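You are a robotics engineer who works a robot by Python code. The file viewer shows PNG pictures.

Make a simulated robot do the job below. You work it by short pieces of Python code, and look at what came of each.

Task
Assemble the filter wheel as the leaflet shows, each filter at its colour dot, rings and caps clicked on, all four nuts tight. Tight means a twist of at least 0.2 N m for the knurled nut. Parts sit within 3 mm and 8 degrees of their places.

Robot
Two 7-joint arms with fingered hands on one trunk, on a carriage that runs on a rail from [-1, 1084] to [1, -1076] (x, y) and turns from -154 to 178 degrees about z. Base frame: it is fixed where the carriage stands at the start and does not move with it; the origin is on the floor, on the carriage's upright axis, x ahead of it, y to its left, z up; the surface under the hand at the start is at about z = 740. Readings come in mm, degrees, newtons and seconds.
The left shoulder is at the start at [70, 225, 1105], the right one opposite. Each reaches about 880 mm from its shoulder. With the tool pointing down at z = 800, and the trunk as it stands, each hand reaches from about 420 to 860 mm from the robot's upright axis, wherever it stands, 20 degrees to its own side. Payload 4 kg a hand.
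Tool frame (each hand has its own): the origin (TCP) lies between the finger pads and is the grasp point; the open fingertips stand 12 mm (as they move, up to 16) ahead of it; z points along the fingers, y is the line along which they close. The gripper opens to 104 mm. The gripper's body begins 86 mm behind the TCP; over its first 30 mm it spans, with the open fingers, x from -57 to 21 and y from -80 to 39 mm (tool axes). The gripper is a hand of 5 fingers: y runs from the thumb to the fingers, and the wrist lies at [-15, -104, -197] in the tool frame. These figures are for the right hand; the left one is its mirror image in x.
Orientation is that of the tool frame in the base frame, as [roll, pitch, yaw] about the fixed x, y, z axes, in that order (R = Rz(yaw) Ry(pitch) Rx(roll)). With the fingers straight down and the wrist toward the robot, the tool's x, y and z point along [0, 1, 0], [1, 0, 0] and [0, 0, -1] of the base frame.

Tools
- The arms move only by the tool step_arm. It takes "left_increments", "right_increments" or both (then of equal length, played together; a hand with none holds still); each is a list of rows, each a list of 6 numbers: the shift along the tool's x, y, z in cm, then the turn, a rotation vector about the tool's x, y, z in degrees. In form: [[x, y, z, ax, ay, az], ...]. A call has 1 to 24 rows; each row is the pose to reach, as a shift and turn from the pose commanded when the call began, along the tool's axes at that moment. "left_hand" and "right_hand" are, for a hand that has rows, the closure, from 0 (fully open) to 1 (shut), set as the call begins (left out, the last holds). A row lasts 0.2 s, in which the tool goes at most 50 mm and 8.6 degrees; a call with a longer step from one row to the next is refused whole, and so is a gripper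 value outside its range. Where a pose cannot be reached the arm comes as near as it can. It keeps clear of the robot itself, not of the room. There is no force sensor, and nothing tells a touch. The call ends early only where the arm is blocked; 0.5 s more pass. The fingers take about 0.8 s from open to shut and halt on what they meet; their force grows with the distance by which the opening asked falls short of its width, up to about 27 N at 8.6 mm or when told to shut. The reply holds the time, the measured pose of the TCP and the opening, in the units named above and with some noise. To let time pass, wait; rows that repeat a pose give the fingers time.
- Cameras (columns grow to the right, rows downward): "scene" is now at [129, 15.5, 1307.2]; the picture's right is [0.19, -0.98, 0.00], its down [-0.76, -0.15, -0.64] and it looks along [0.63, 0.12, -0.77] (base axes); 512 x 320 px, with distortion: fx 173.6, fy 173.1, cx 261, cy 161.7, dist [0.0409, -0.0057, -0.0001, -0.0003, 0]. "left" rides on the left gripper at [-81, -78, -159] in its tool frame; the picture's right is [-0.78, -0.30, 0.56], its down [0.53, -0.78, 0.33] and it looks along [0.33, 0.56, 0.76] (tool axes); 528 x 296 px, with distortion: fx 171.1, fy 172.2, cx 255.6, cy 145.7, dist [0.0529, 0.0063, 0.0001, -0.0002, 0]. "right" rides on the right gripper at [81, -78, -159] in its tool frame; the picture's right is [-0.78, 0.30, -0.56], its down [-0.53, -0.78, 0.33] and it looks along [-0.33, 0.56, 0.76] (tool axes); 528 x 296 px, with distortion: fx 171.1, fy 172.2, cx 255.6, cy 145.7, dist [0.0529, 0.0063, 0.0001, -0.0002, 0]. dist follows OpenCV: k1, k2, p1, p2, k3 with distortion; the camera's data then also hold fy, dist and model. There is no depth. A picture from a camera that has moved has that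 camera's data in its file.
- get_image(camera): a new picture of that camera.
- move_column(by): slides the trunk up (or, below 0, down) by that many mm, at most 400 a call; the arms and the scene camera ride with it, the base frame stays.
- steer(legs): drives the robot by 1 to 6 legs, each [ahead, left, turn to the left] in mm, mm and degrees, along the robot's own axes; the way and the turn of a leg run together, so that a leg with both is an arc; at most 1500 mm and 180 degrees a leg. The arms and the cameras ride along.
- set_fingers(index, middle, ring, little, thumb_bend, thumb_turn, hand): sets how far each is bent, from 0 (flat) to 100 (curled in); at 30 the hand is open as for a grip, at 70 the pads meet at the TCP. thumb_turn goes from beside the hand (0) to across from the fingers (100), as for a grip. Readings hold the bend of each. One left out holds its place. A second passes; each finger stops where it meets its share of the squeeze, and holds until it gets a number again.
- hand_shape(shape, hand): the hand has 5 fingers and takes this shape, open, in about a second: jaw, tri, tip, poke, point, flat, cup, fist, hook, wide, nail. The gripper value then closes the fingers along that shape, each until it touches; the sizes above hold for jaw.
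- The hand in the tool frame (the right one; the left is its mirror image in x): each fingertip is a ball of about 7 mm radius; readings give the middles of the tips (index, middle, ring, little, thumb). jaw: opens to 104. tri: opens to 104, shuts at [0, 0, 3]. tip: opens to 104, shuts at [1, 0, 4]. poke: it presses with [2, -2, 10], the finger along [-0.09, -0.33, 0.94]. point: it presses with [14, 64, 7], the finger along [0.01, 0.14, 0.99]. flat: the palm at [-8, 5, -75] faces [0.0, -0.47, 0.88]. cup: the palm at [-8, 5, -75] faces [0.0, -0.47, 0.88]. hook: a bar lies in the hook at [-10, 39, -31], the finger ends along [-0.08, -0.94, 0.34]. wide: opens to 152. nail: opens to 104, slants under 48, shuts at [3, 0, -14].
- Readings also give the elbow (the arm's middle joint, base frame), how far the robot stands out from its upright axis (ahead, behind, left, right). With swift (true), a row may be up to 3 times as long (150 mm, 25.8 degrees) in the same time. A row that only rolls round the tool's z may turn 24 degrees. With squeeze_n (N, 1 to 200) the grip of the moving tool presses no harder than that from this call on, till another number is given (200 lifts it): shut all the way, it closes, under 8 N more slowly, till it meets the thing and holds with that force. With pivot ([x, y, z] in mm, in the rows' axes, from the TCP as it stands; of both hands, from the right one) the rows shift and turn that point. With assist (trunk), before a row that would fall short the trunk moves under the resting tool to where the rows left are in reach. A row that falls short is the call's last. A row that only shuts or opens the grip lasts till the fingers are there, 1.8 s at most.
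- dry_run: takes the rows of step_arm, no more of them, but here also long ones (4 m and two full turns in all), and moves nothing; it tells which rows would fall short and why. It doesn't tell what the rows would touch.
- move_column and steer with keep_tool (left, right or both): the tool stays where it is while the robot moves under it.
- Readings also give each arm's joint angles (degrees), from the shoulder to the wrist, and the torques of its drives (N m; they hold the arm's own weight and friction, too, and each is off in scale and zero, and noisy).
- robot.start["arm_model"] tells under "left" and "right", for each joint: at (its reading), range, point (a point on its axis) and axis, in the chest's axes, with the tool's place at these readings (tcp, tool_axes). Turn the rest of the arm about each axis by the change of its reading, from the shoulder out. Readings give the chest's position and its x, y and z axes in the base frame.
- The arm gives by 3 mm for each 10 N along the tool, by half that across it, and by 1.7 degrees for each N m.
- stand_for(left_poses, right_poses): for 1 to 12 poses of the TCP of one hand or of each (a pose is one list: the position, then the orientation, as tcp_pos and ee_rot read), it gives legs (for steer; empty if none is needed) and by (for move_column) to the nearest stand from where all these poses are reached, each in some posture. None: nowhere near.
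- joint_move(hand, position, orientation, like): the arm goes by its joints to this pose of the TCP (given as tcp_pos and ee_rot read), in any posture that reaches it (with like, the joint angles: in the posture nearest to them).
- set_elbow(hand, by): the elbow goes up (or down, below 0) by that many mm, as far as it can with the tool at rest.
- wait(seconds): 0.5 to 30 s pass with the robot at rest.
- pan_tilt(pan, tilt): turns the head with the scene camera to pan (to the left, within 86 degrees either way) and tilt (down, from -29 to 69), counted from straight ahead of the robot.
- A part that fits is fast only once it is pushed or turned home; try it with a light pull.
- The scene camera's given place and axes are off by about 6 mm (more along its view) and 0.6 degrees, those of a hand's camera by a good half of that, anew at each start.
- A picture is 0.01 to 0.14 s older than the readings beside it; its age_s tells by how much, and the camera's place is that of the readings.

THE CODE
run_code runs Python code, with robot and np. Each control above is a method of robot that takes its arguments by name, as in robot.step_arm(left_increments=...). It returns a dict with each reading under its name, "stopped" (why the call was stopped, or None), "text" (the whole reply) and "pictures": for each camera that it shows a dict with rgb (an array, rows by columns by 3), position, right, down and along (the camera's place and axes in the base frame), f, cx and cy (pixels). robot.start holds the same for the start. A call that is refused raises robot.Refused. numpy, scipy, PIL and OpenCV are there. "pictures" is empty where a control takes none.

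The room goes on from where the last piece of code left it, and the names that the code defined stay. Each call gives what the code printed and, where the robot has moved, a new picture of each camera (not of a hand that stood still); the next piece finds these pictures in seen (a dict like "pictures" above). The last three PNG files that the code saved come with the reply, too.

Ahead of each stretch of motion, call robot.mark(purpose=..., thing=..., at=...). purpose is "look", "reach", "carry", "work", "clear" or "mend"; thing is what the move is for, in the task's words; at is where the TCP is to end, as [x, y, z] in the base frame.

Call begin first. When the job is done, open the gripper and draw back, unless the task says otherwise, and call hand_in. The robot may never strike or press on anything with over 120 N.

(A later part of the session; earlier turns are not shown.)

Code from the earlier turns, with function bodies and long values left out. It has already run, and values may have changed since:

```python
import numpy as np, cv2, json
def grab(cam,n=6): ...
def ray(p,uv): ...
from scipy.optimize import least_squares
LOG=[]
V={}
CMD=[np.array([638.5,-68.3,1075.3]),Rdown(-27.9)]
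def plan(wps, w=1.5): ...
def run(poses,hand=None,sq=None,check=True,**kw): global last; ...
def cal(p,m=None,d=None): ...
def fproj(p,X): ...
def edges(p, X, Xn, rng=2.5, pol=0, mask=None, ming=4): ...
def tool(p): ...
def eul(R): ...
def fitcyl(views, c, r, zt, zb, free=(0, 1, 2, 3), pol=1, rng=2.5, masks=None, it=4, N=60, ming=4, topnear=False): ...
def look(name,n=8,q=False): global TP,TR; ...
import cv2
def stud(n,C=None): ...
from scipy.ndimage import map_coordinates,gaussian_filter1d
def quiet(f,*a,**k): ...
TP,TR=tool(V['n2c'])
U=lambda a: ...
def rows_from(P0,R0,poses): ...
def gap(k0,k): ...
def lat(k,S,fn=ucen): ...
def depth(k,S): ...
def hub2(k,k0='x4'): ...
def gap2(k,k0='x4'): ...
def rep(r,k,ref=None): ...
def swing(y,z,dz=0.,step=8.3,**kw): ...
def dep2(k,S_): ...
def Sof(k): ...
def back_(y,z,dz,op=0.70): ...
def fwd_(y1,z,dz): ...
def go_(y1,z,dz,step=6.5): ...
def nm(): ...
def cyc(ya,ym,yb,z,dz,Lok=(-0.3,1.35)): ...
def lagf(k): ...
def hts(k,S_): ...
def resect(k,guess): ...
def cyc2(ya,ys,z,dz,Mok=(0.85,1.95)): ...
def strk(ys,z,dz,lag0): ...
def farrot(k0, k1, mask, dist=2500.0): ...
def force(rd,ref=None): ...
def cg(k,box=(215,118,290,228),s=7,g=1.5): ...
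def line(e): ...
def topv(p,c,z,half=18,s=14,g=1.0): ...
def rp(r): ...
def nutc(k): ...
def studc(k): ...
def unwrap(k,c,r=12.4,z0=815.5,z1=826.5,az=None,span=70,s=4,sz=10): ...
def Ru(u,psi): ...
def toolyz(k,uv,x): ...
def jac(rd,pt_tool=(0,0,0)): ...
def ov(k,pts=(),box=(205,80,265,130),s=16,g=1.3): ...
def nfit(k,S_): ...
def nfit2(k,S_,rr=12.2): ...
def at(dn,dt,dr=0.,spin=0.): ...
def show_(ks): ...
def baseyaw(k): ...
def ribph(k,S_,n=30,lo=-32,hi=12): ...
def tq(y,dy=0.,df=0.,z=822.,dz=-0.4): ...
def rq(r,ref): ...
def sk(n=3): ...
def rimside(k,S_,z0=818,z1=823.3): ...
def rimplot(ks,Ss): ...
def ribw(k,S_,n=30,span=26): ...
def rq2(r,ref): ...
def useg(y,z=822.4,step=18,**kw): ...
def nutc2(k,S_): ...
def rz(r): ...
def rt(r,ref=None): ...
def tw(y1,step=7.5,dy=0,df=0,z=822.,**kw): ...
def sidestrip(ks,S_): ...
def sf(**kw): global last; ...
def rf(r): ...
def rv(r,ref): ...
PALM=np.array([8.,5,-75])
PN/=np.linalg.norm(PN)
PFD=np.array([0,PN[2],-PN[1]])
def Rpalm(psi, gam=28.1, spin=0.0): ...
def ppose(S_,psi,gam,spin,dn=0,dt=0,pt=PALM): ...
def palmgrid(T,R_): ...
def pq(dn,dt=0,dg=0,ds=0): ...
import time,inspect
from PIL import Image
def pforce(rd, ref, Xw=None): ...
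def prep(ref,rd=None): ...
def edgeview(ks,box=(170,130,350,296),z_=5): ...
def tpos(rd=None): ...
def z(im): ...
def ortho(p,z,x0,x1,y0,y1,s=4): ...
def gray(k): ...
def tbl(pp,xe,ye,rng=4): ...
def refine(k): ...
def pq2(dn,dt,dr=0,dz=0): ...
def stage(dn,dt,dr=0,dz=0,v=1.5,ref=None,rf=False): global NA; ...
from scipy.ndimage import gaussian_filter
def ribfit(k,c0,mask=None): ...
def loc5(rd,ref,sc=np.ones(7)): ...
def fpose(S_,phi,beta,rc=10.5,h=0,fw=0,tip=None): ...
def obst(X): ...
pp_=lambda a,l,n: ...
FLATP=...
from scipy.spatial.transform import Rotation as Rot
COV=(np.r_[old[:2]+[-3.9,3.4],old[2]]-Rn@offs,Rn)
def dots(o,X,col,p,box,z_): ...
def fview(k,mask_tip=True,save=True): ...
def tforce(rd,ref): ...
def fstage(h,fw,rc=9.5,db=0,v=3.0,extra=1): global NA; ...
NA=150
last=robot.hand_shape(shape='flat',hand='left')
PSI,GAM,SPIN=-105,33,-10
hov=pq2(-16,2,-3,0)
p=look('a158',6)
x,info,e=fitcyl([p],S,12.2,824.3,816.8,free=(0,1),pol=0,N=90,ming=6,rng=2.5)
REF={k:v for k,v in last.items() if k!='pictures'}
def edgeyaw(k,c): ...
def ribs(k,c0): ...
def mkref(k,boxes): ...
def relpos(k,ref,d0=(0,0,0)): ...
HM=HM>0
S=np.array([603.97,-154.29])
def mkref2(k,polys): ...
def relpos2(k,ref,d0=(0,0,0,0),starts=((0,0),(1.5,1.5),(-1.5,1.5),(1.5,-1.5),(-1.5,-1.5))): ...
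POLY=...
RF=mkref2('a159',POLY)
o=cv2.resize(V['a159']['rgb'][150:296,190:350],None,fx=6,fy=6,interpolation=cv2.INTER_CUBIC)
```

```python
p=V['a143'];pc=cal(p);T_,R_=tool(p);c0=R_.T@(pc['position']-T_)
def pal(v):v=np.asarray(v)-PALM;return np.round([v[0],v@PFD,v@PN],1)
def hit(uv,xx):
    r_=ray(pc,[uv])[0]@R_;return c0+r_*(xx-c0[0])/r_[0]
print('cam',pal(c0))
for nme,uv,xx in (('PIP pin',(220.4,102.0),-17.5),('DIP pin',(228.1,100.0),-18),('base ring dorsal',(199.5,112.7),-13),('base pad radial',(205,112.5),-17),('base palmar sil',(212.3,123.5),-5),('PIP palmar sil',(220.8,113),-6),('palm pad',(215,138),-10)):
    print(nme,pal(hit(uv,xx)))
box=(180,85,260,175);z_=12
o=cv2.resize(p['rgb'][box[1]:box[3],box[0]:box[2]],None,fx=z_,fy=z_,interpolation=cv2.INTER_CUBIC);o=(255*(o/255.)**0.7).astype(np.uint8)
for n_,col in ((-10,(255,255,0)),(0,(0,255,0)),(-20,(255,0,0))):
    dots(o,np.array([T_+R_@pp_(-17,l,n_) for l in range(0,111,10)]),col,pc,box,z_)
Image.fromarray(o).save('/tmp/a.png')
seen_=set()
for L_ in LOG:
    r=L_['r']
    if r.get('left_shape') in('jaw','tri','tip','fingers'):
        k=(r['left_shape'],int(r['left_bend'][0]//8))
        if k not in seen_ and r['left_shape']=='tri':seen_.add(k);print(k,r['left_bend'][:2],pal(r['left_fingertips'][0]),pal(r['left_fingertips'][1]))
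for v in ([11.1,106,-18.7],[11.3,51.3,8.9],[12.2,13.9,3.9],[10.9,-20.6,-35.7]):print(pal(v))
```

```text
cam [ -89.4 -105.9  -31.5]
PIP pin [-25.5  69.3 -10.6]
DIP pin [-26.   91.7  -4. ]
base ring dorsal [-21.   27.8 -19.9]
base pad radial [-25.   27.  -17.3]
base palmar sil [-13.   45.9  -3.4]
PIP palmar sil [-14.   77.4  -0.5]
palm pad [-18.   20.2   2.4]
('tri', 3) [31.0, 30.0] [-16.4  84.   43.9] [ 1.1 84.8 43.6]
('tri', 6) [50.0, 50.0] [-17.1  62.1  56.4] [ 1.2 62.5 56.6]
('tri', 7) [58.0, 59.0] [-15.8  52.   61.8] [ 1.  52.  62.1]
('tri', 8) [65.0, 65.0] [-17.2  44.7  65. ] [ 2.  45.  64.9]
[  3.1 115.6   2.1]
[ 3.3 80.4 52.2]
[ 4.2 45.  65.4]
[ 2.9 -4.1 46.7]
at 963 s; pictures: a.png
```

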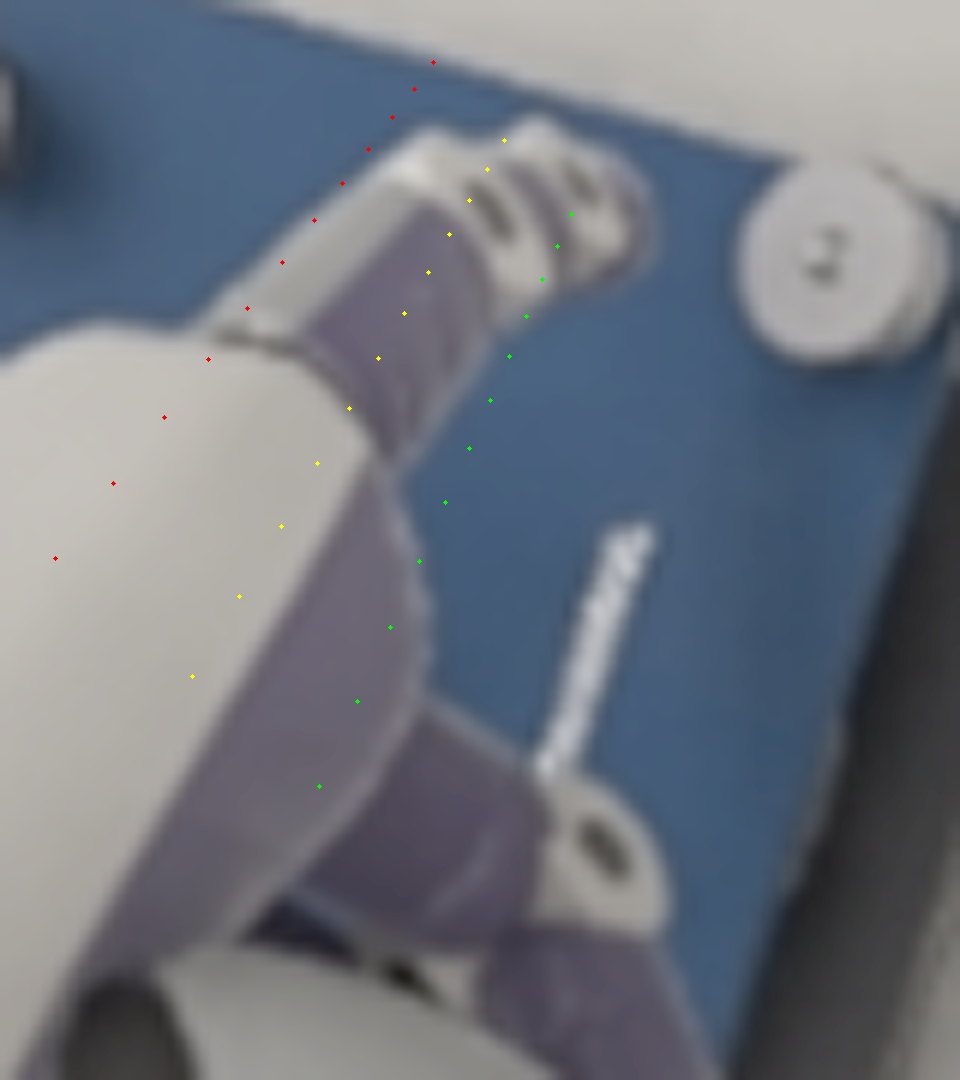

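```python
GP=pp_(-7.4,35,-5.2);GAM=33
def gpose(psi,dn=0,dd=0,dt=0,gam=None,S_=None):
    R_=Rpalm(psi,GAM if gam is None else gam,0);S_=S if S_ is None else S_
    return np.r_[S_[:2],824.3]+12*U(psi)+dn*(R_@PN)+dd*(R_@PFD)+dt*U(psi-90)-R_@GP,R_
for ps in (-90,-120,-150,-165):
    print(ps,robot.dry_run(left_increments=rows_from(CMD[0],CMD[1],[gpose(-92,-10),gpose(ps,30)]))['text'][:90])
TIP0=None;GH=[]
def gread(k=None,track=True):
    global NA
    Fw,res,loc,Rw=pforce(last,REF);k='a%d'%NA;NA+=1;look(k,4,True);n=Rw@PN;f=Rw@PFD
    ft=np.array(last['left_fingertips'])-TIP0;s_=''
    if track:
        d,c,lc=relpos2(k,RF,starts=((0,0),(1.5,-1.5),(-1.5,1.5)));s_='rim %s base %s c %.1f'%(lc.round(1),d.round(1),c)
    else:lc=pal(TR.T@(np.r_[S,824.3]+12*U(PSI)-TP));s_='rim~ %s'%lc
    print('%s psi %.0f | N %.1f Fd %.1f Ft %.1f | %s | tips dn'%(k,PSI,Fw@n,Fw@f,Fw@U(PSI-90),s_),(ft@PN).round(1),'dx',ft[:3,0].round(1))
    GH.append((k,PSI,Fw,lc));return Fw@n,Fw@f,Fw@U(PSI-90),lc
def gmove(psi,dn,dd=0,dt=0,v=4,om=3.0,extra=1):
    global PSI
    n=max(1,int(abs(psi-PSI)/5));wp=[(*gpose(PSI+(psi-PSI)*(i+1)/n,*(GC+(np.array([dn,dd,dt])-GC)*(i+1)/n)),v,om) for i in range(n)]
    quiet(run,plan(wp,w=1)+[wp[-1][:2]]*extra);PSI=psi;GC[:]=[dn,dd,dt]
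NA=160;PSI=-92;GC=np.array([-6.,0,0])
robot.mark(purpose='work',thing='near-right knurled nut',at=[float(v) for v in gpose(-92,0)[0]])
quiet(run,plan([(*gpose(-92,-18),12,5),(*gpose(-92,-6),6)],w=1)+[gpose(-92,-6)]);REF={k:v for k,v in last.items() if k!='pictures'};TIP0=np.array(last['left_fingertips'])
gread();gmove(-92,4);gread()
Image.fromarray(V['a161']['rgb'][60:296,150:380]).resize((920,944),Image.LANCZOS).save('/tmp/a.png')
```

```text
-90 every row is in reach
left fingertips at the last pose, as now bent (base frame): [[592.0,
-120 every row is in reach
left fingertips at the last pose, as now bent (base frame): [[568.0,
-150 every row is in reach
left fingertips at the last pose, as now bent (base frame): [[555.0,
-165 every row is in reach
left fingertips at the last pose, as now bent (base frame): [[553.0,
a160 psi -92 | N 0.0 Fd 0.0 Ft 0.0 | rim [-9.2 35.  -0.1] base [-1.5  0.4 -0.2 -0.1] c 5.6 | tips dn [0. 0. 0. 0. 0.] dx [0. 0. 0.]
a161 psi -92 | N 4.1 Fd 0.9 Ft -1.0 | rim [-9.2 35.1 -8.2] base [-1.8  1.1  0.5 -0.2] c 6.8 | tips dn [-1.2  0.   0.   0.   0. ] dx [0.4 0.  0. ]
at 967 s; pictures: scene, left, a.png
```

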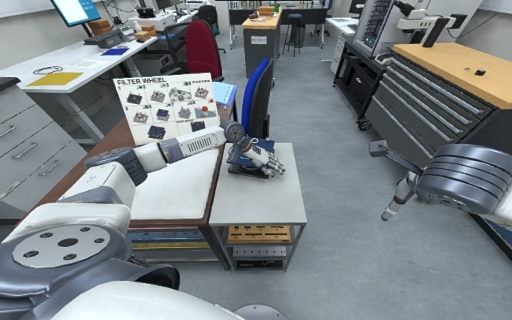

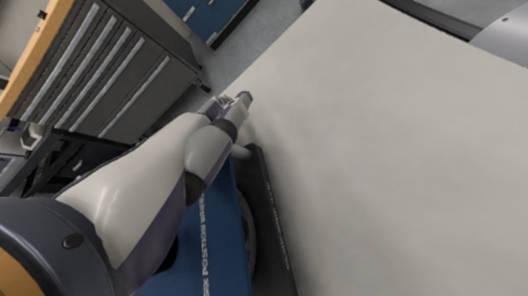

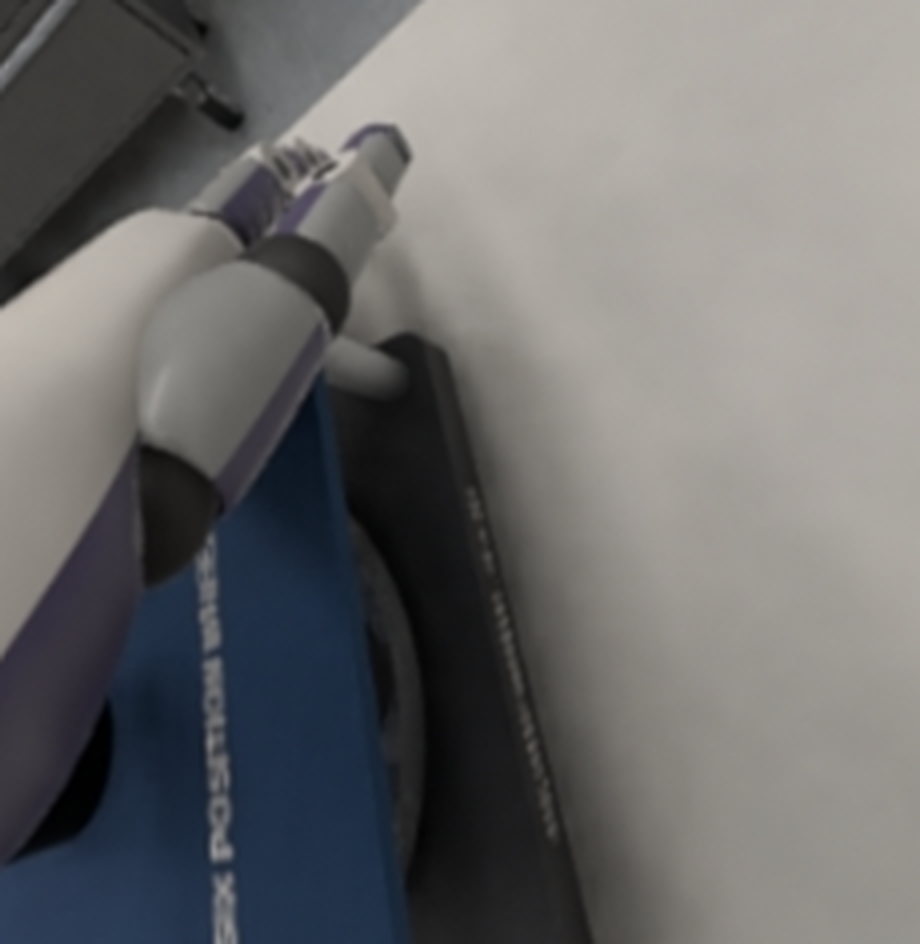

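```python
S=S+[-1.0,0.3]
POLY=[([(198,218),(208,205),(210,290),(200,290)],811),([(250,141),(262,143),(265,158),(256,158),(253,148)],752),([(259,160),(267,158),(293,270),(283,272)],752)]
RF=mkref2('a160',POLY)
gmove(-92,14,0,0.8);gread();gmove(-92,26,0,0.8);gread()
```

```text
a162 psi -92 | N 15.1 Fd 4.7 Ft -0.5 | rim [-5.6 38.6 -9.5] base [ 1.3 -0.9  1.   0.1] c 1.6 | tips dn [ 0.8 -3.2  0.   0.   0. ] dx [-1.3  1.2  0. ]
a163 psi -92 | N 25.7 Fd 17.7 Ft -7.0 | rim [ -2.9  46.8 -12.4] base [-0.9  1.3  0.8 -0. ] c 2.6 | tips dn [  1.1 -11.9   0.   -1.9   0. ] dx [-4.1  2.2  0. ]
at 969 s; pictures: scene, right, left
```

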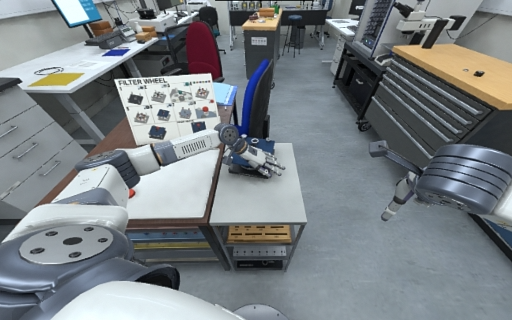

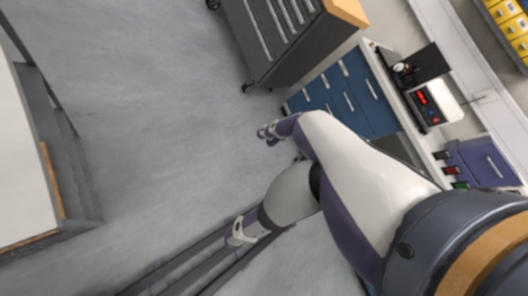

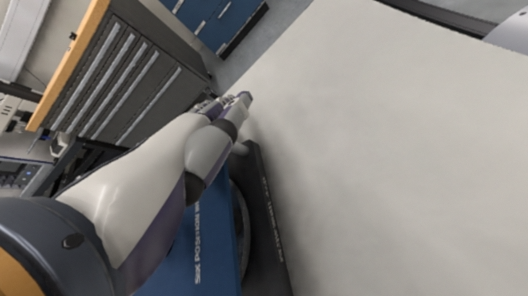

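```python
last=robot.wait(seconds=0.5);gread()
for L_ in LOG[-4:]:
    r=L_['r'];print(r['time_s'],r['left_tcp_pos'],r['left_ee_rot'],'cmd',L_['cmd'][0].round(1),eul(L_['cmd'][1]).round(1),r['left_bend'],r['chest position'],r['left_joint angles'])
print(last['left_tcp_pos'],last['left_ee_rot'],last['left_bend'],last['left_fingertips'])
Rw=Rot.from_euler('xyz',last['left_ee_rot'],degrees=True).as_matrix();print((np.array(last['left_fingertips'])@Rw.T+last['left_tcp_pos']).round(0))
kb=COV[0]+COV[1]@[-4.1,0.3,0];print('knob top in palm',pal(Rw.T@(np.r_[kb[:2],839]-last['left_tcp_pos'])),[pal(Rw.T@(np.r_[kb[:2],839]+16*U(a)-last['left_tcp_pos'])).tolist() for a in (180,225,270)])
for rd,ref in ((LOG[-2]['r'],REF),(LOG[-1]['r'],REF),(last,REF)):
    Fw,x,cv,res=loc5(rd,ref);print(Fw.round(1),'offset across,along',x.round(1),cv.round(1),res.round(2))
q=grab('scene',8);Image.fromarray(q['rgb'][115:205,210:310]).resize((1100,990),Image.LANCZOS).save('/tmp/b.png')
im=V['a%d'%(NA-1)]['rgb'][80:296,150:320];Image.fromarray((255*(im/255.)**0.6).astype(np.uint8)).resize((850,1080),Image.LANCZOS).save('/tmp/a.png')
```

```text
a164 psi -92 | N 29.3 Fd 16.3 Ft -5.6 | rim [ -4.6  47.2 -10.5] base [-1.8 -0.7  0.4 -0. ] c 2.3 | tips dn [  1.  -10.1   0.   -0.5   0. ] dx [-3.2  3.1  0. ]
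965.2 [602.9, -125.6, 769.0] [-174.9, 0.2, -2.2] cmd [ 604.4 -126.   769.7] [-175.1    0.    -2. ] [0.0, 0.0, 0.0, 0.0, 70.0, 0.0] [-0.1, -109.8, 1118.3] [48.1, 55.5, -55.5, 92.0, 87.4, -63.3, -39.3]
966.5 [604.2, -121.1, 762.8] [-175.2, 0.0, -2.2] cmd [ 604.5 -120.5  761.3] [-175.1    0.    -2. ] [0.0, 0.0, 0.0, 0.0, 70.0, 0.0] [-0.6, -110.0, 1118.3] [47.0, 55.9, -55.3, 91.7, 87.7, -62.2, -40.6]
967.6 [603.1, -118.6, 763.4] [-176.3, -0.7, -2.4] cmd [ 602.9 -114.8  753. ] [-175.1    0.    -2. ] [0.0, 0.0, 0.0, 0.0, 70.0, 0.0] [-1.8, -110.6, 1118.3] [45.9, 56.7, -54.7, 92.2, 88.6, -60.9, -41.9]
969.1 [602.9, -111.5, 762.6] [-178.8, -2.2, -3.0] cmd [ 603.2 -108.2  742.9] [-175.1    0.    -2. ] [0.0, 0.0, 0.0, 0.0, 70.0, 0.0] [-5.2, -108.4, 1117.4] [43.7, 58.3, -53.5, 92.8, 90.6, -57.9, -45.5]
[603.0, -115.3, 763.7] [-179.0, -2.0, -2.6] [0.0, 0.0, 0.0, 0.0, 70.0, 0.0] [[-15.6, 96.0, -24.3], [14.2, 111.6, -27.2], [32.2, 98.1, -24.0], [54.7, 76.3, -37.0], [-39.7, 56.2, -47.2]]
[[ 582. -211.  786.]
 [ 611. -228.  789.]
 [ 630. -215.  787.]
 [ 653. -195.  801.]
 [ 559. -170.  808.]]
knob top in palm [ 78.7 -24.5  16.6] [[62.7, -24.1, 15.8], [67.9, -14.4, 10.5], [79.4, -10.5, 8.8]]
[  0.9   3.  -14.8] offset across,along [ 6.1 21.5] [ 7.2 26.4] [-0.82 -0.18  0.43  0.06 -0.02 -0.01  0.01]
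[  7.6  -5.7 -29.6] offset across,along [13.2 36. ] [ 4.6 16.1] [-1.02 -0.19  0.5   0.07 -0.02 -0.01  0.01]
[  6.   -1.8 -32.6] offset across,along [ 6.  17.5] [ 3.8 13.2] [-1.08 -0.39  0.62  0.01 -0.02 -0.02  0.  ]
at 970 s; pictures: scene, b.png, a.png
```

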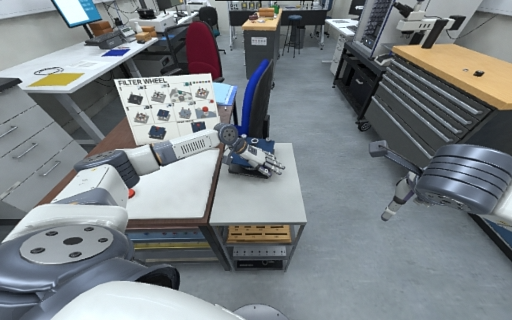

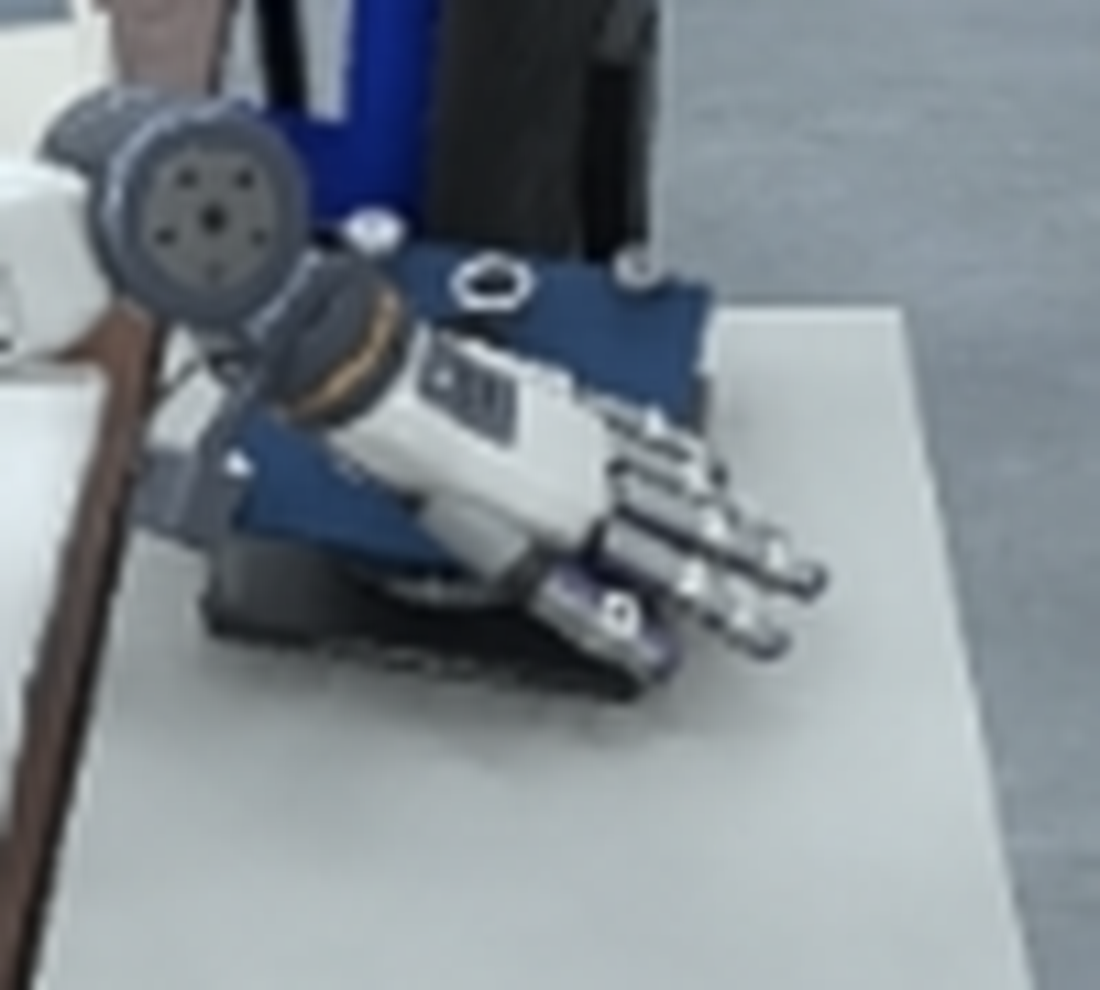

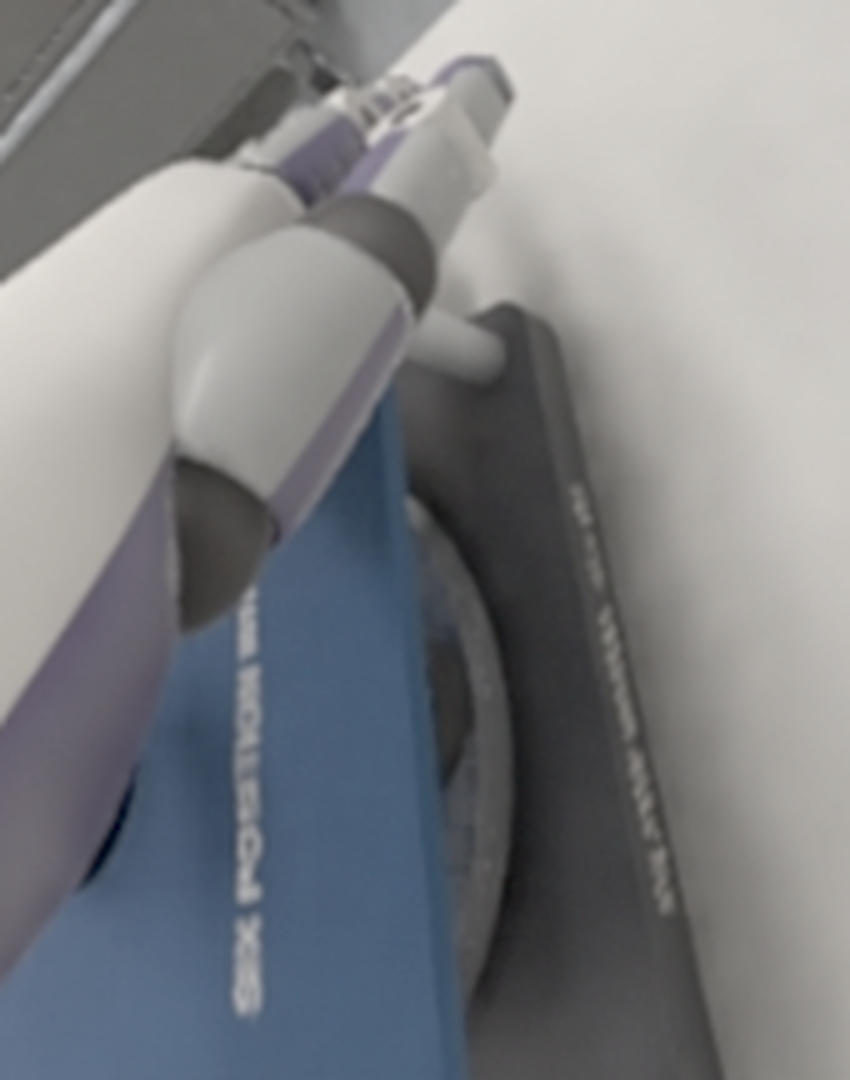

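```python
robot.mark(purpose='clear',thing='near-right knurled nut',at=[float(v) for v in hov[0]])
run(plan([(*gpose(-92,2,-10,1),10),(*gpose(-92,-18,-6,0),12),(hov[0],hov[1],12,5)],w=1)+[hov]*3);REF={k:v for k,v in last.items() if k!='pictures'}
look('a165',12);NA=166;S=ribs('a165',(603.7,-154.5));print(last['left_fingertips'],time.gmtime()[3:5])
```

```text
t 972.8 tcp [ 589.9 -159.6  765.8] yaw -113.9 rot [-175.3, 5.4, -23.5] cmd [ 590.15 -159.63  764.43] w 0.0  
a165 true [ 589.59 -159.79  765.68] yaw -113.99 tilt [-3.07  6.4 ] true-cmd [-0.56 -0.16  1.25] dz 0.27
a165 [ 602.57 -154.92] (44, 0.14) a0 122.4 phase 11.1 amp 5.4  yaw -11.8  rel 10.9
[[-11.6, 95.9, -25.1], [10.4, 104.7, -17.5], [32.2, 98.1, -24.0], [55.5, 75.0, -36.7], [-39.7, 56.2, -47.2]] (15, 51)
at 973 s; pictures: scene, right, left
```

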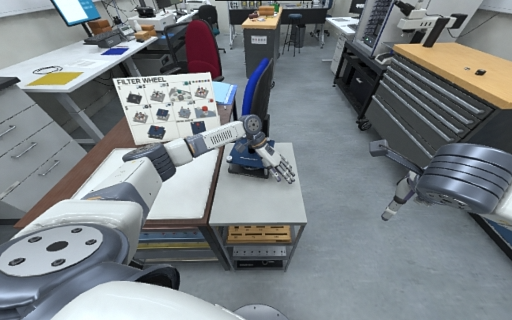

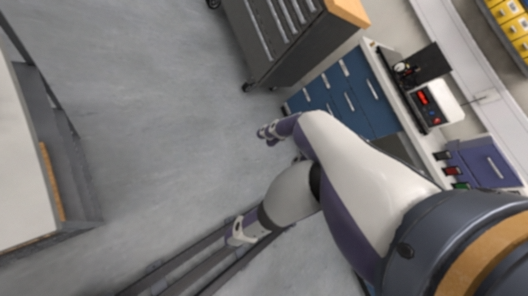

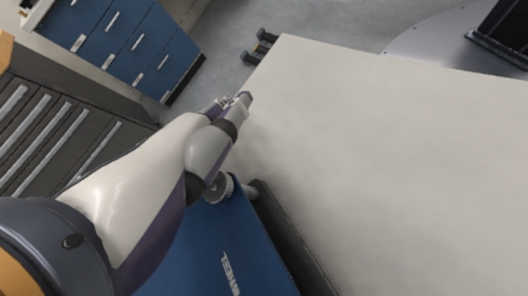

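```python
for L_ in LOG:
    r=L_['r']
    if 908<r['time_s']<929:print(r['time_s'],r['left_fingertips'],r['left_gripper_width'],r['chest position'])
DP=pp_(10,-12,-34)
def Rback(psi,gam,spin=0.):
    return Rpalm(psi,gam,spin)@Rot.from_rotvec(np.pi*PFD/np.linalg.norm(PFD)).as_matrix()
def bpose(S_,psi,gam=35,spin=0,dn=0,dt=0):
    R_=Rback(psi,gam,spin);return np.r_[S_[:2],824.3]+12*U(psi)-dn*(R_@PN)+dt*U(psi-90)-R_@DP,R_
for nme,pss in (('NR',(-100,-130,-160,175)),('NL',(80,110)),('FL',(-15,10)),('FR',(-15,-45))):
    for ps in pss:
        P_,R_=bpose(stud(nme),ps)
        try:o=robot.stand_for(left_poses=[list(map(float,np.r_[P_,eul(R_)]))]);print(nme,ps,P_.round(0),eul(R_).round(0),o['text'][:110].replace('\n',' '))
        except Exception as e:print(nme,ps,e)
```

```text
908.3 [[-11.0, 96.0, -25.6], [10.9, 106.0, -20.4], [33.9, 97.1, -24.3], [55.0, 75.4, -36.8], [-40.6, 55.7, -47.8]] 96.0 [0.4, -108.8, 1118.1]
909.8 [[-11.0, 96.0, -25.6], [10.9, 106.0, -20.4], [33.9, 97.1, -24.3], [55.0, 75.4, -36.8], [-40.6, 55.7, -47.8]] 96.0 [0.4, -108.8, 1118.1]
910.9 [[-11.0, 96.0, -25.6], [10.9, 106.0, -20.4], [33.9, 97.1, -24.3], [55.0, 75.4, -36.8], [-40.6, 55.7, -47.8]] 96.0 [0.2, -109.0, 1118.1]
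912.2 [[-11.0, 96.0, -25.6], [10.9, 106.0, -20.4], [33.9, 97.1, -24.3], [55.0, 75.4, -36.8], [-40.6, 55.7, -47.8]] 96.0 [-1.7, -111.4, 1118.9]
913.7 [[-11.0, 96.0, -25.6], [10.9, 106.0, -20.4], [33.9, 97.1, -24.3], [55.0, 75.4, -36.8], [-40.3, 58.0, -47.5]] 96.0 [-3.9, -111.6, 1118.6]
915.3 [[-11.0, 96.0, -25.6], [10.9, 106.0, -20.4], [33.9, 97.1, -24.3], [55.0, 75.4, -36.8], [-40.3, 58.0, -47.5]] 96.0 [-6.0, -113.0, 1119.1]
916.6 [[-11.0, 96.0, -25.6], [10.9, 106.0, -20.4], [33.9, 97.1, -24.3], [55.0, 75.4, -36.8], [-38.8, 57.2, -47.0]] 96.0 [-4.9, -113.0, 1119.5]
917.9 [[-11.0, 96.0, -25.6], [10.9, 106.0, -20.4], [33.9, 97.1, -24.3], [55.0, 75.4, -36.8], [-40.5, 57.0, -46.4]] 96.0 [-5.9, -112.8, 1117.8]
919.3 [[-11.0, 96.0, -25.6], [10.9, 106.0, -20.4], [33.9, 97.1, -24.3], [55.0, 75.4, -36.8], [-40.2, 57.4, -48.0]] 96.0 [-4.9, -113.9, 1117.4]
920.3 [[-11.0, 96.0, -25.6], [10.9, 106.0, -20.4], [33.9, 97.1, -24.3], [55.0, 75.4, -36.8], [-40.2, 57.4, -48.0]] 96.0 [-2.6, -113.3, 1117.9]
921.1 [[-11.0, 96.0, -25.6], [10.9, 106.0, -20.4], [33.9, 97.1, -24.3], [55.0, 75.4, -36.8], [-40.2, 57.4, -48.0]] 96.0 [-3.4, -113.6, 1119.0]
922.0 [[-11.0, 96.0, -25.6], [10.9, 106.0, -20.4], [33.9, 97.1, -24.3], [55.0, 75.4, -36.8], [-40.2, 57.4, -48.0]] 96.0 [-3.0, -113.6, 1119.0]
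923.1 [[-11.0, 96.0, -25.6], [10.9, 106.0, -20.4], [33.9, 97.1, -24.3], [55.0, 75.4, -36.8], [-40.2, 57.4, -48.0]] 96.0 [-1.9, -113.2, 1119.0]
924.0 [[-11.0, 96.0, -25.6], [10.9, 106.0, -20.4], [33.9, 97.1, -24.3], [55.0, 75.4, -36.8], [-40.2, 57.4, -48.0]] 96.0 [-1.9, -112.9, 1119.0]
925.1 [[-11.0, 96.0, -25.6], [10.9, 106.0, -20.4], [33.9, 97.1, -24.3], [55.0, 75.4, -36.8], [-40.2, 57.4, -48.0]] 96.0 [-1.6, -112.6, 1119.5]
926.2 [[-11.0, 96.0, -25.6], [10.9, 106.0, -20.4], [33.9, 97.1, -24.3], [55.0, 75.4, -36.8], [-40.2, 57.4, -48.0]] 96.0 [-2.0, -112.2, 1119.5]
928.7 [[-11.0, 96.0, -25.6], [10.9, 106.0, -20.4], [33.9, 97.1, -24.3], [55.0, 75.4, -36.8], [-40.2, 57.4, -48.0]] 96.0 [-0.2, -109.6, 1118.2]
NR -100 [ 602. -263.  884.] [-63.  -0. 170.] legs: [] by: 0.0
NR -130 [ 548. -248.  884.] [-63.  -0. 140.] legs: [] by: -200.0
NR -160 [ 509. -209.  884.] [-63.   0. 110.] legs: [[0.0, 0.0, -15.0]] by: -200.0
NR 175 [ 495. -164.  884.] [-63.   0.  85.] legs: [[0.0, 0.0, -30.0]] by: -100.0
NL 80 [634. 100. 884.] [-63.   0. -10.] legs: [] by: 0.0
NL 110 [581.  86. 884.] [-63.  -0.  20.] legs: [[11.1, -20.6, 0.0]] by: -200.0
FL -15 [885. -67. 884.] [ -63.    0. -105.] legs: [] by: -100.0
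FL 10 [879. -21. 884.] [-63.   0. -80.] legs: [] by: -100.0
FR -15 [ 861. -180.  884.] [ -63.    0. -105.] legs: [] by: -100.0
FR -45 [ 841. -232.  884.] [ -63.    0. -135.] legs: [] by: -200.0
at 973 s; pictures: scene
```

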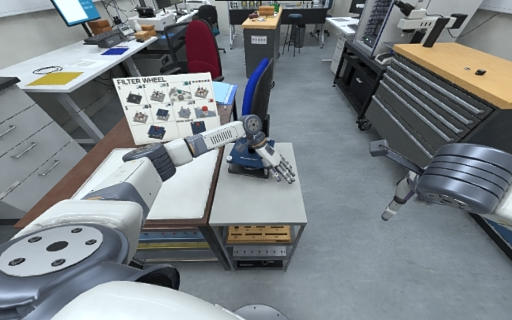

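```python
q=grab('scene',8);V['sc1']=q
ims=[cv2.resize(q['rgb'][45:165,215:305],None,fx=6,fy=6,interpolation=cv2.INTER_CUBIC)]
a=np.zeros((720,1260,3),np.uint8)
for i,k in enumerate(['a143','a149']):
    im=(255*(V[k]['rgb'][40:220,0:210]/255.)**0.6).astype(np.uint8);a[:540,630*i:630*i+630]=cv2.resize(im,None,fx=3,fy=3,interpolation=cv2.INTER_CUBIC)
Image.fromarray(np.concatenate([ims[0],a],1)).save('/tmp/a.png')
cand=[]
for k,p in V.items():
    if k[0]=='a' and 'read' in p:
        u=fproj(p,np.array([[900,-30,900.]]))[0];d=np.array([900,-30,900.])-p['position']
        if d@p['along']>100 and 30<u[0]<500 and 20<u[1]<280 and not HM[int(u[1]),int(u[0])]:cand.append((k,u.round(0).tolist(),p['position'].round(0).tolist()))
print(cand[::4])
```

```text
[('a2', [233.0, 200.0], [598.0, -286.0, 813.0]), ('a8', [233.0, 200.0], [598.0, -284.0, 815.0]), ('a11', [234.0, 200.0], [598.0, -286.0, 813.0]), ('a15', [240.0, 220.0], [575.0, -252.0, 814.0]), ('a19', [252.0, 196.0], [416.0, -198.0, 824.0]), ('a25', [261.0, 245.0], [411.0, -123.0, 807.0]), ('a78', [269.0, 25.0], [816.0, -161.0, 984.0]), ('a82', [202.0, 64.0], [736.0, -158.0, 985.0]), ('a86', [201.0, 62.0], [735.0, -157.0, 983.0]), ('a90', [202.0, 62.0], [734.0, -157.0, 985.0]), ('a97', [233.0, 264.0], [633.0, 75.0, 814.0]), ('a101', [245.0, 260.0], [632.0, 76.0, 831.0]), ('a109', [233.0, 278.0], [648.0, 92.0, 811.0]), ('a113', [234.0, 278.0], [649.0, 93.0, 811.0]), ('a117', [246.0, 210.0], [412.0, -200.0, 812.0]), ('a121', [246.0, 210.0], [407.0, -202.0, 814.0])]
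at 973 s; pictures: a.png
```

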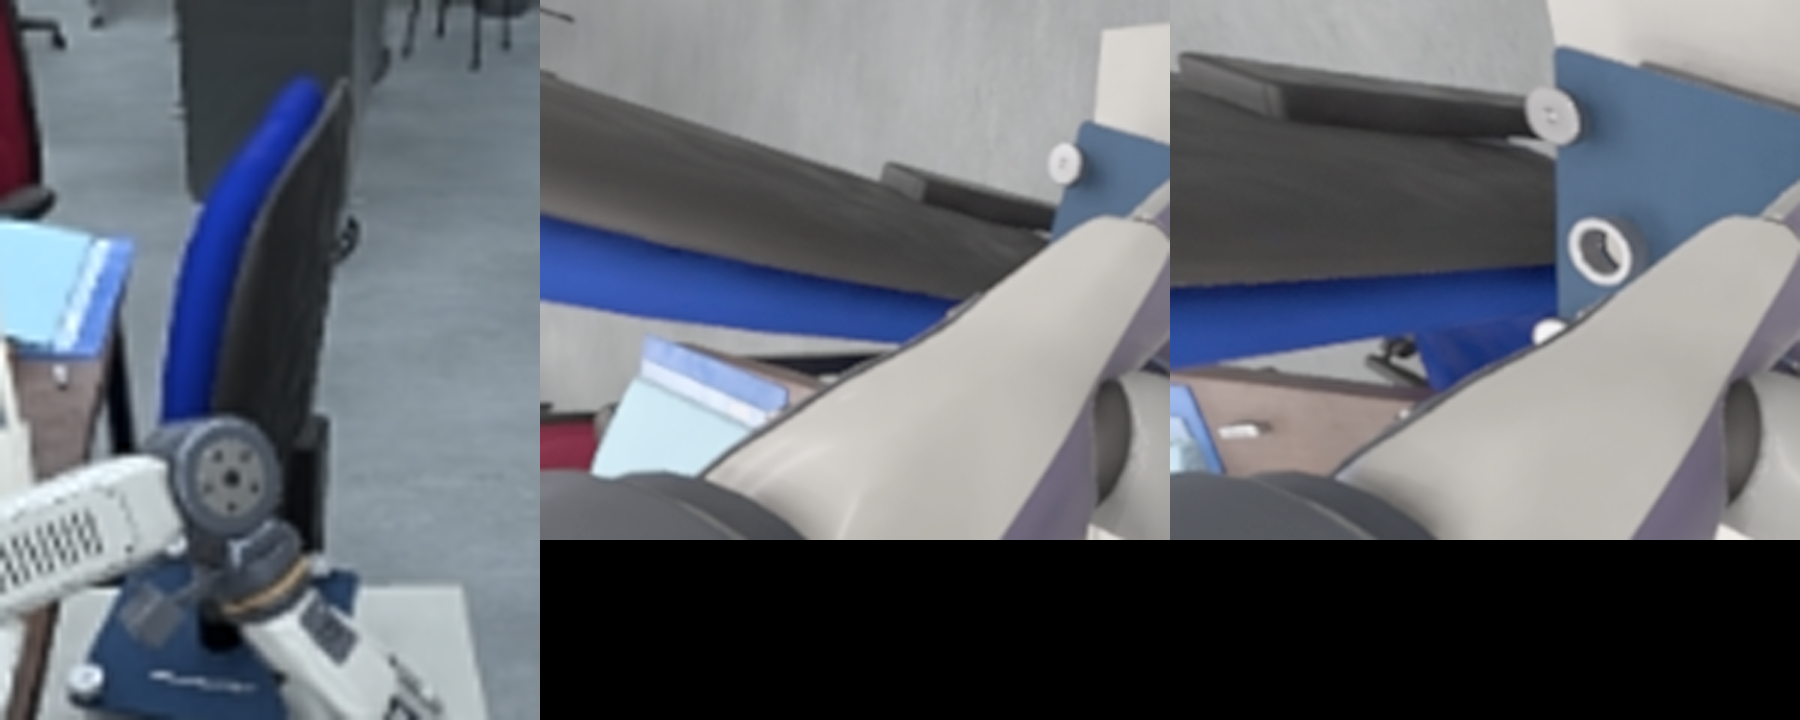

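```python
q=V['sc1'];ims=[]
rs_=ray(q,[(250.6,111.7),(251.0,103.3),(253.4,91.7),(257.2,80)])
for k in ['a2','a97','a82','a143']:
    p=cal(V[k]);im=cv2.resize((255*(V[k]['rgb']/255.)**0.6).astype(np.uint8),None,fx=1.7,fy=1.7,interpolation=cv2.INTER_CUBIC)
    for r_ in rs_:
        for xx,col in ((850,(255,0,0)),(900,(255,255,0)),(950,(0,255,0)),(1000,(0,255,255)),(1050,(255,0,255))):
            X=q['position']+r_*(xx-q['position'][0])/r_[0]
            if (X-p['position'])@p['along']>20:
                u=fproj(p,X)[0]*1.7
                if abs(u).max()<3000:cv2.circle(im,(int(u[0]),int(u[1])),3,col,-1)
    ims.append(im)
Image.fromarray(np.concatenate([np.concatenate(ims[:2],1),np.concatenate(ims[2:],1)],0)).save('/tmp/a.png')
print([(q['position']+r_*(900-q['position'][0])/r_[0]).round(0) for r_ in rs_])
```

```text
[array([900., -80., 882.]), array([900., -84., 926.]), array([900., -97., 981.]), array([ 900., -115., 1031.])]
at 973 s; pictures: a.png
```

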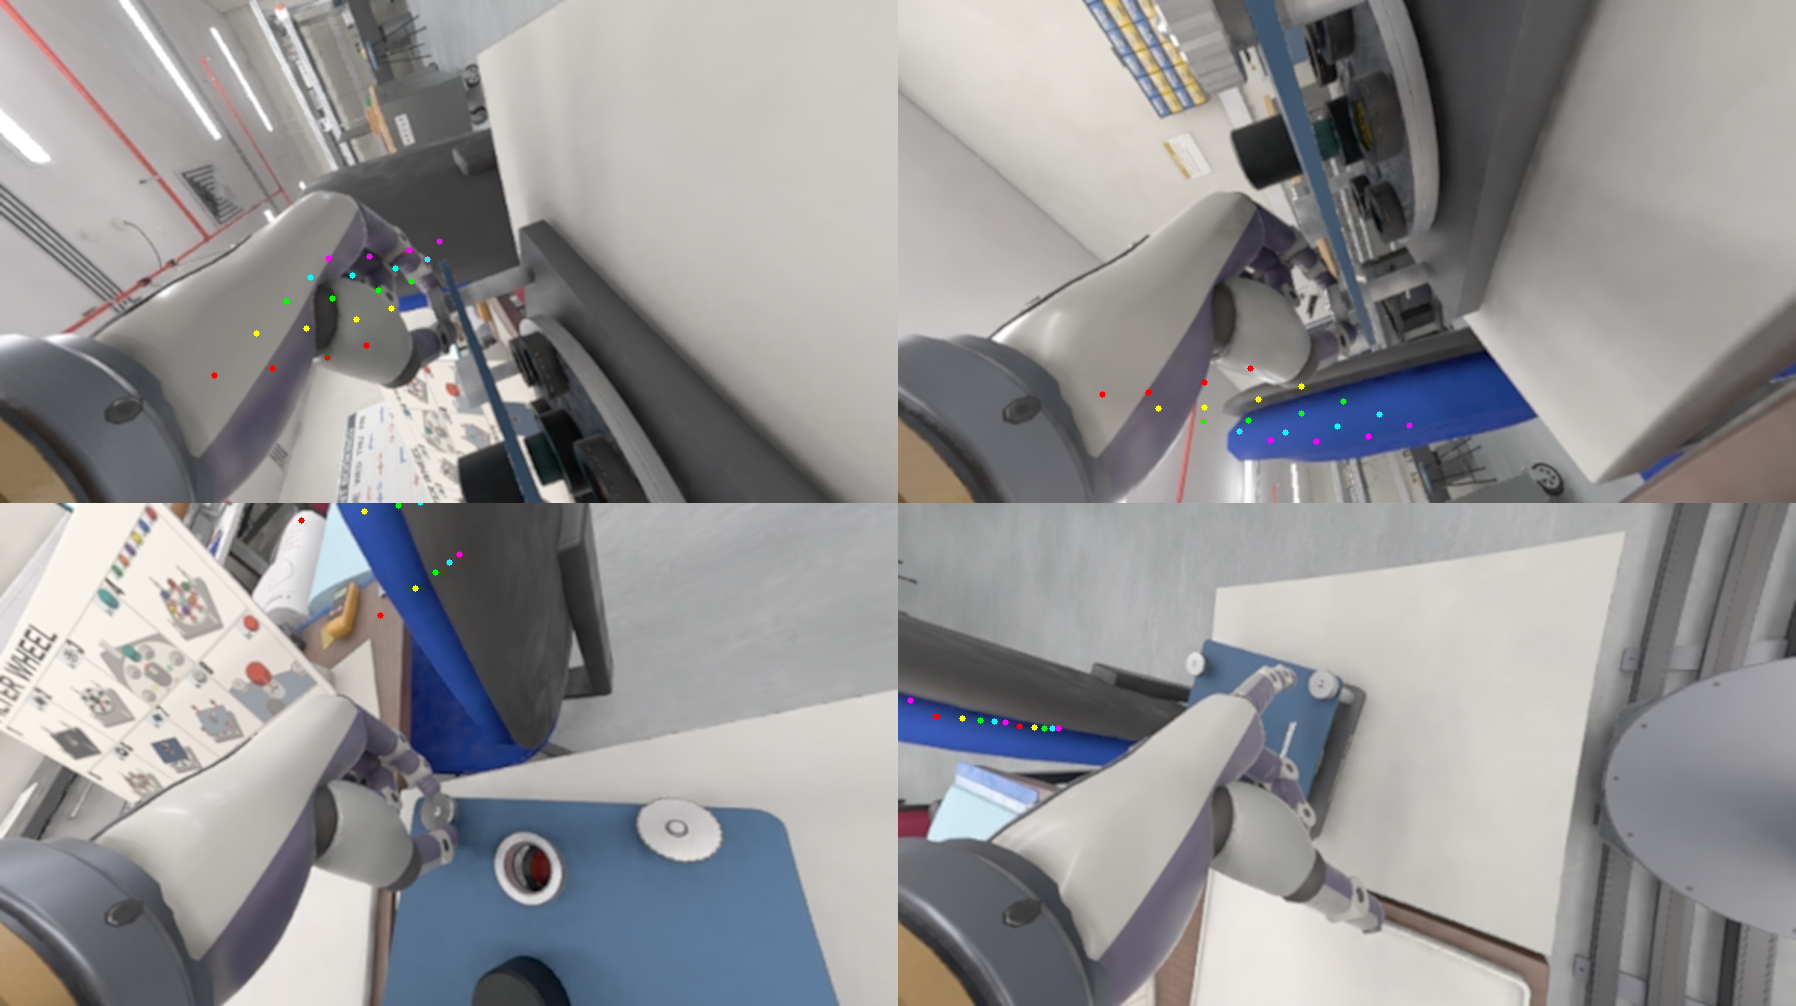

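```python
HC=pp_(5,-10,-22);fa=PFD/np.linalg.norm(PFD)
def viaR(c,R_):return np.array(c,float)-R_@HC,R_
PSI,GAM=-103,36
R0=CMD[1].copy();c0=CMD[0]+R0@HC;Pb,Rb=bpose(S,PSI,GAM,0,-70);cb=Pb+Rb@HC;print(c0.round(0),cb.round(0))
for sg in (1,-1):
    mid=Rpalm(-108,33,0)@Rot.from_rotvec(sg*np.pi/2*fa).as_matrix();print(sg,'thumb dir',(mid@[-1,0,0]).round(2))
    if (mid@[-1,0,0])[2]>0:Rm=mid
wp=[(*viaR(c0+[0,0,55],R0),25),(*viaR([590,-185,955],Rm),30,7.8),(Pb,Rb,30,7.8)]
pl=plan(wp);print(len(pl))
sub=[pl[int(round(i))] for i in np.linspace(0,len(pl)-1,22)]+[bpose(S,PSI,GAM,0,0),bpose(S,PSI,GAM,0,35,15)]
d=robot.dry_run(left_increments=rows_from(CMD[0],CMD[1],sub));print(d['text']);print([k for k in d if k!='text'])
BODY=np.array([pp_(a,l,n) for a in(-30,55) for l in(-55,-15,20) for n in(-34,0)]+[pp_(10,l,-34) for l in(-55,-30,0,20)]+list(FLATP)+[pp_(-89+a,-106+l,-31+n) for a in(-18,18) for l in(-30,8) for n in(-20,20)]+[np.array([15,-62,-141.])+38*(np.cos(t)*np.array([1,0,0])+np.sin(t)*np.array([0,0.8,-0.6])) for t in np.linspace(0,6.28,12)])
WR=np.array([15,-104,-197.])
print([round(float(min(obst(BODY@R_.T+P_).min(),obst((R_@WR+P_)[None])[0]-52))) for P_,R_ in pl])
P_,R_=bpose(S,PSI,GAM,0,0);dd=obst(BODY@R_.T+P_);print(dd.round(0),obst((R_@WR+P_)[None])-52,(R_@WR+P_).round(0))
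```

```text
[ 605. -182.  861.] [ 594. -216.  889.]
1 thumb dir [ 0.17  0.52 -0.84]
-1 thumb dir [-0.17 -0.52  0.84]
27
every row is in reach
left fingertips at the last pose, as now bent (base frame): [[594.0, -261.0, 757.0], [569.0, -266.0, 753.0], [550.0, -253.0, 755.0], [533.0, -227.0, 770.0], [629.0, -231.0, 783.0]]
['stopped', 'every row is in reach', 'left fingertips at the last pose, as now bent (base frame)', 'pictures']
[14, 31, 49, 62, 68, 71, 71, 70, 69, 68, 67, 66, 67, 71, 64, 54, 45, 38, 33, 31, 33, 39, 45, 52, 61, 65, 66]
[39. 57. 15. 44. 19. 45. 44. 59. 30. 48. 31. 51. 25.  7.  7. 18. 47. 47. 55. 75. 60. 42. 40. 55. 75. 60. 43. 42. 55. 74. 60. 50. 50. 57. 75. 60. 42. 35. 42.
 72. 68. 63. 57. 83. 36. 68. 45. 77. 22. 57. 67. 46. 31. 28. 33. 36. 55. 76. 90. 88. 80. 67.] [14.08] [632. -43. 890.]
at 973 s; pictures: scene
```

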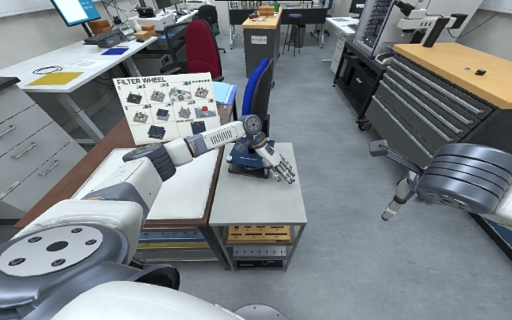

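```python
robot.mark(purpose='reach',thing='near-right knurled nut',at=[float(v) for v in bpose(S,PSI,GAM,0,0)[0]])
run(pl+[pl[-1]]);print(last['left_joint angles'],last['left_elbow'],last['chest position'])
p=look('a166',8);NA=167
Image.fromarray(p['rgb'][:,:400]).resize((1600,1184),Image.LANCZOS).save('/tmp/a.png')
q=grab('scene',6);Image.fromarray(q['rgb'][100:230,150:320]).resize((1360,1040),Image.LANCZOS).save('/tmp/b.png')
```

```text
t 979.1 tcp [ 587.5 -302.9  938.5] yaw -103.0 rot [-64.1, 0.1, 166.8] cmd [ 586.79 -303.3   938.64] w 0.0  
[50.3, 48.8, -60.1, 86.9, 142.5, -43.7, 97.0] [448.2, 184.9, 972.2] [0.7, -109.8, 1117.2]
a166 true [ 587.89 -302.66  938.77] yaw -103.18 tilt [-11.86 -50.19] true-cmd [1.1  0.64 0.13] dz -0.62
at 979 s; pictures: scene, left, a.png, b.png
```

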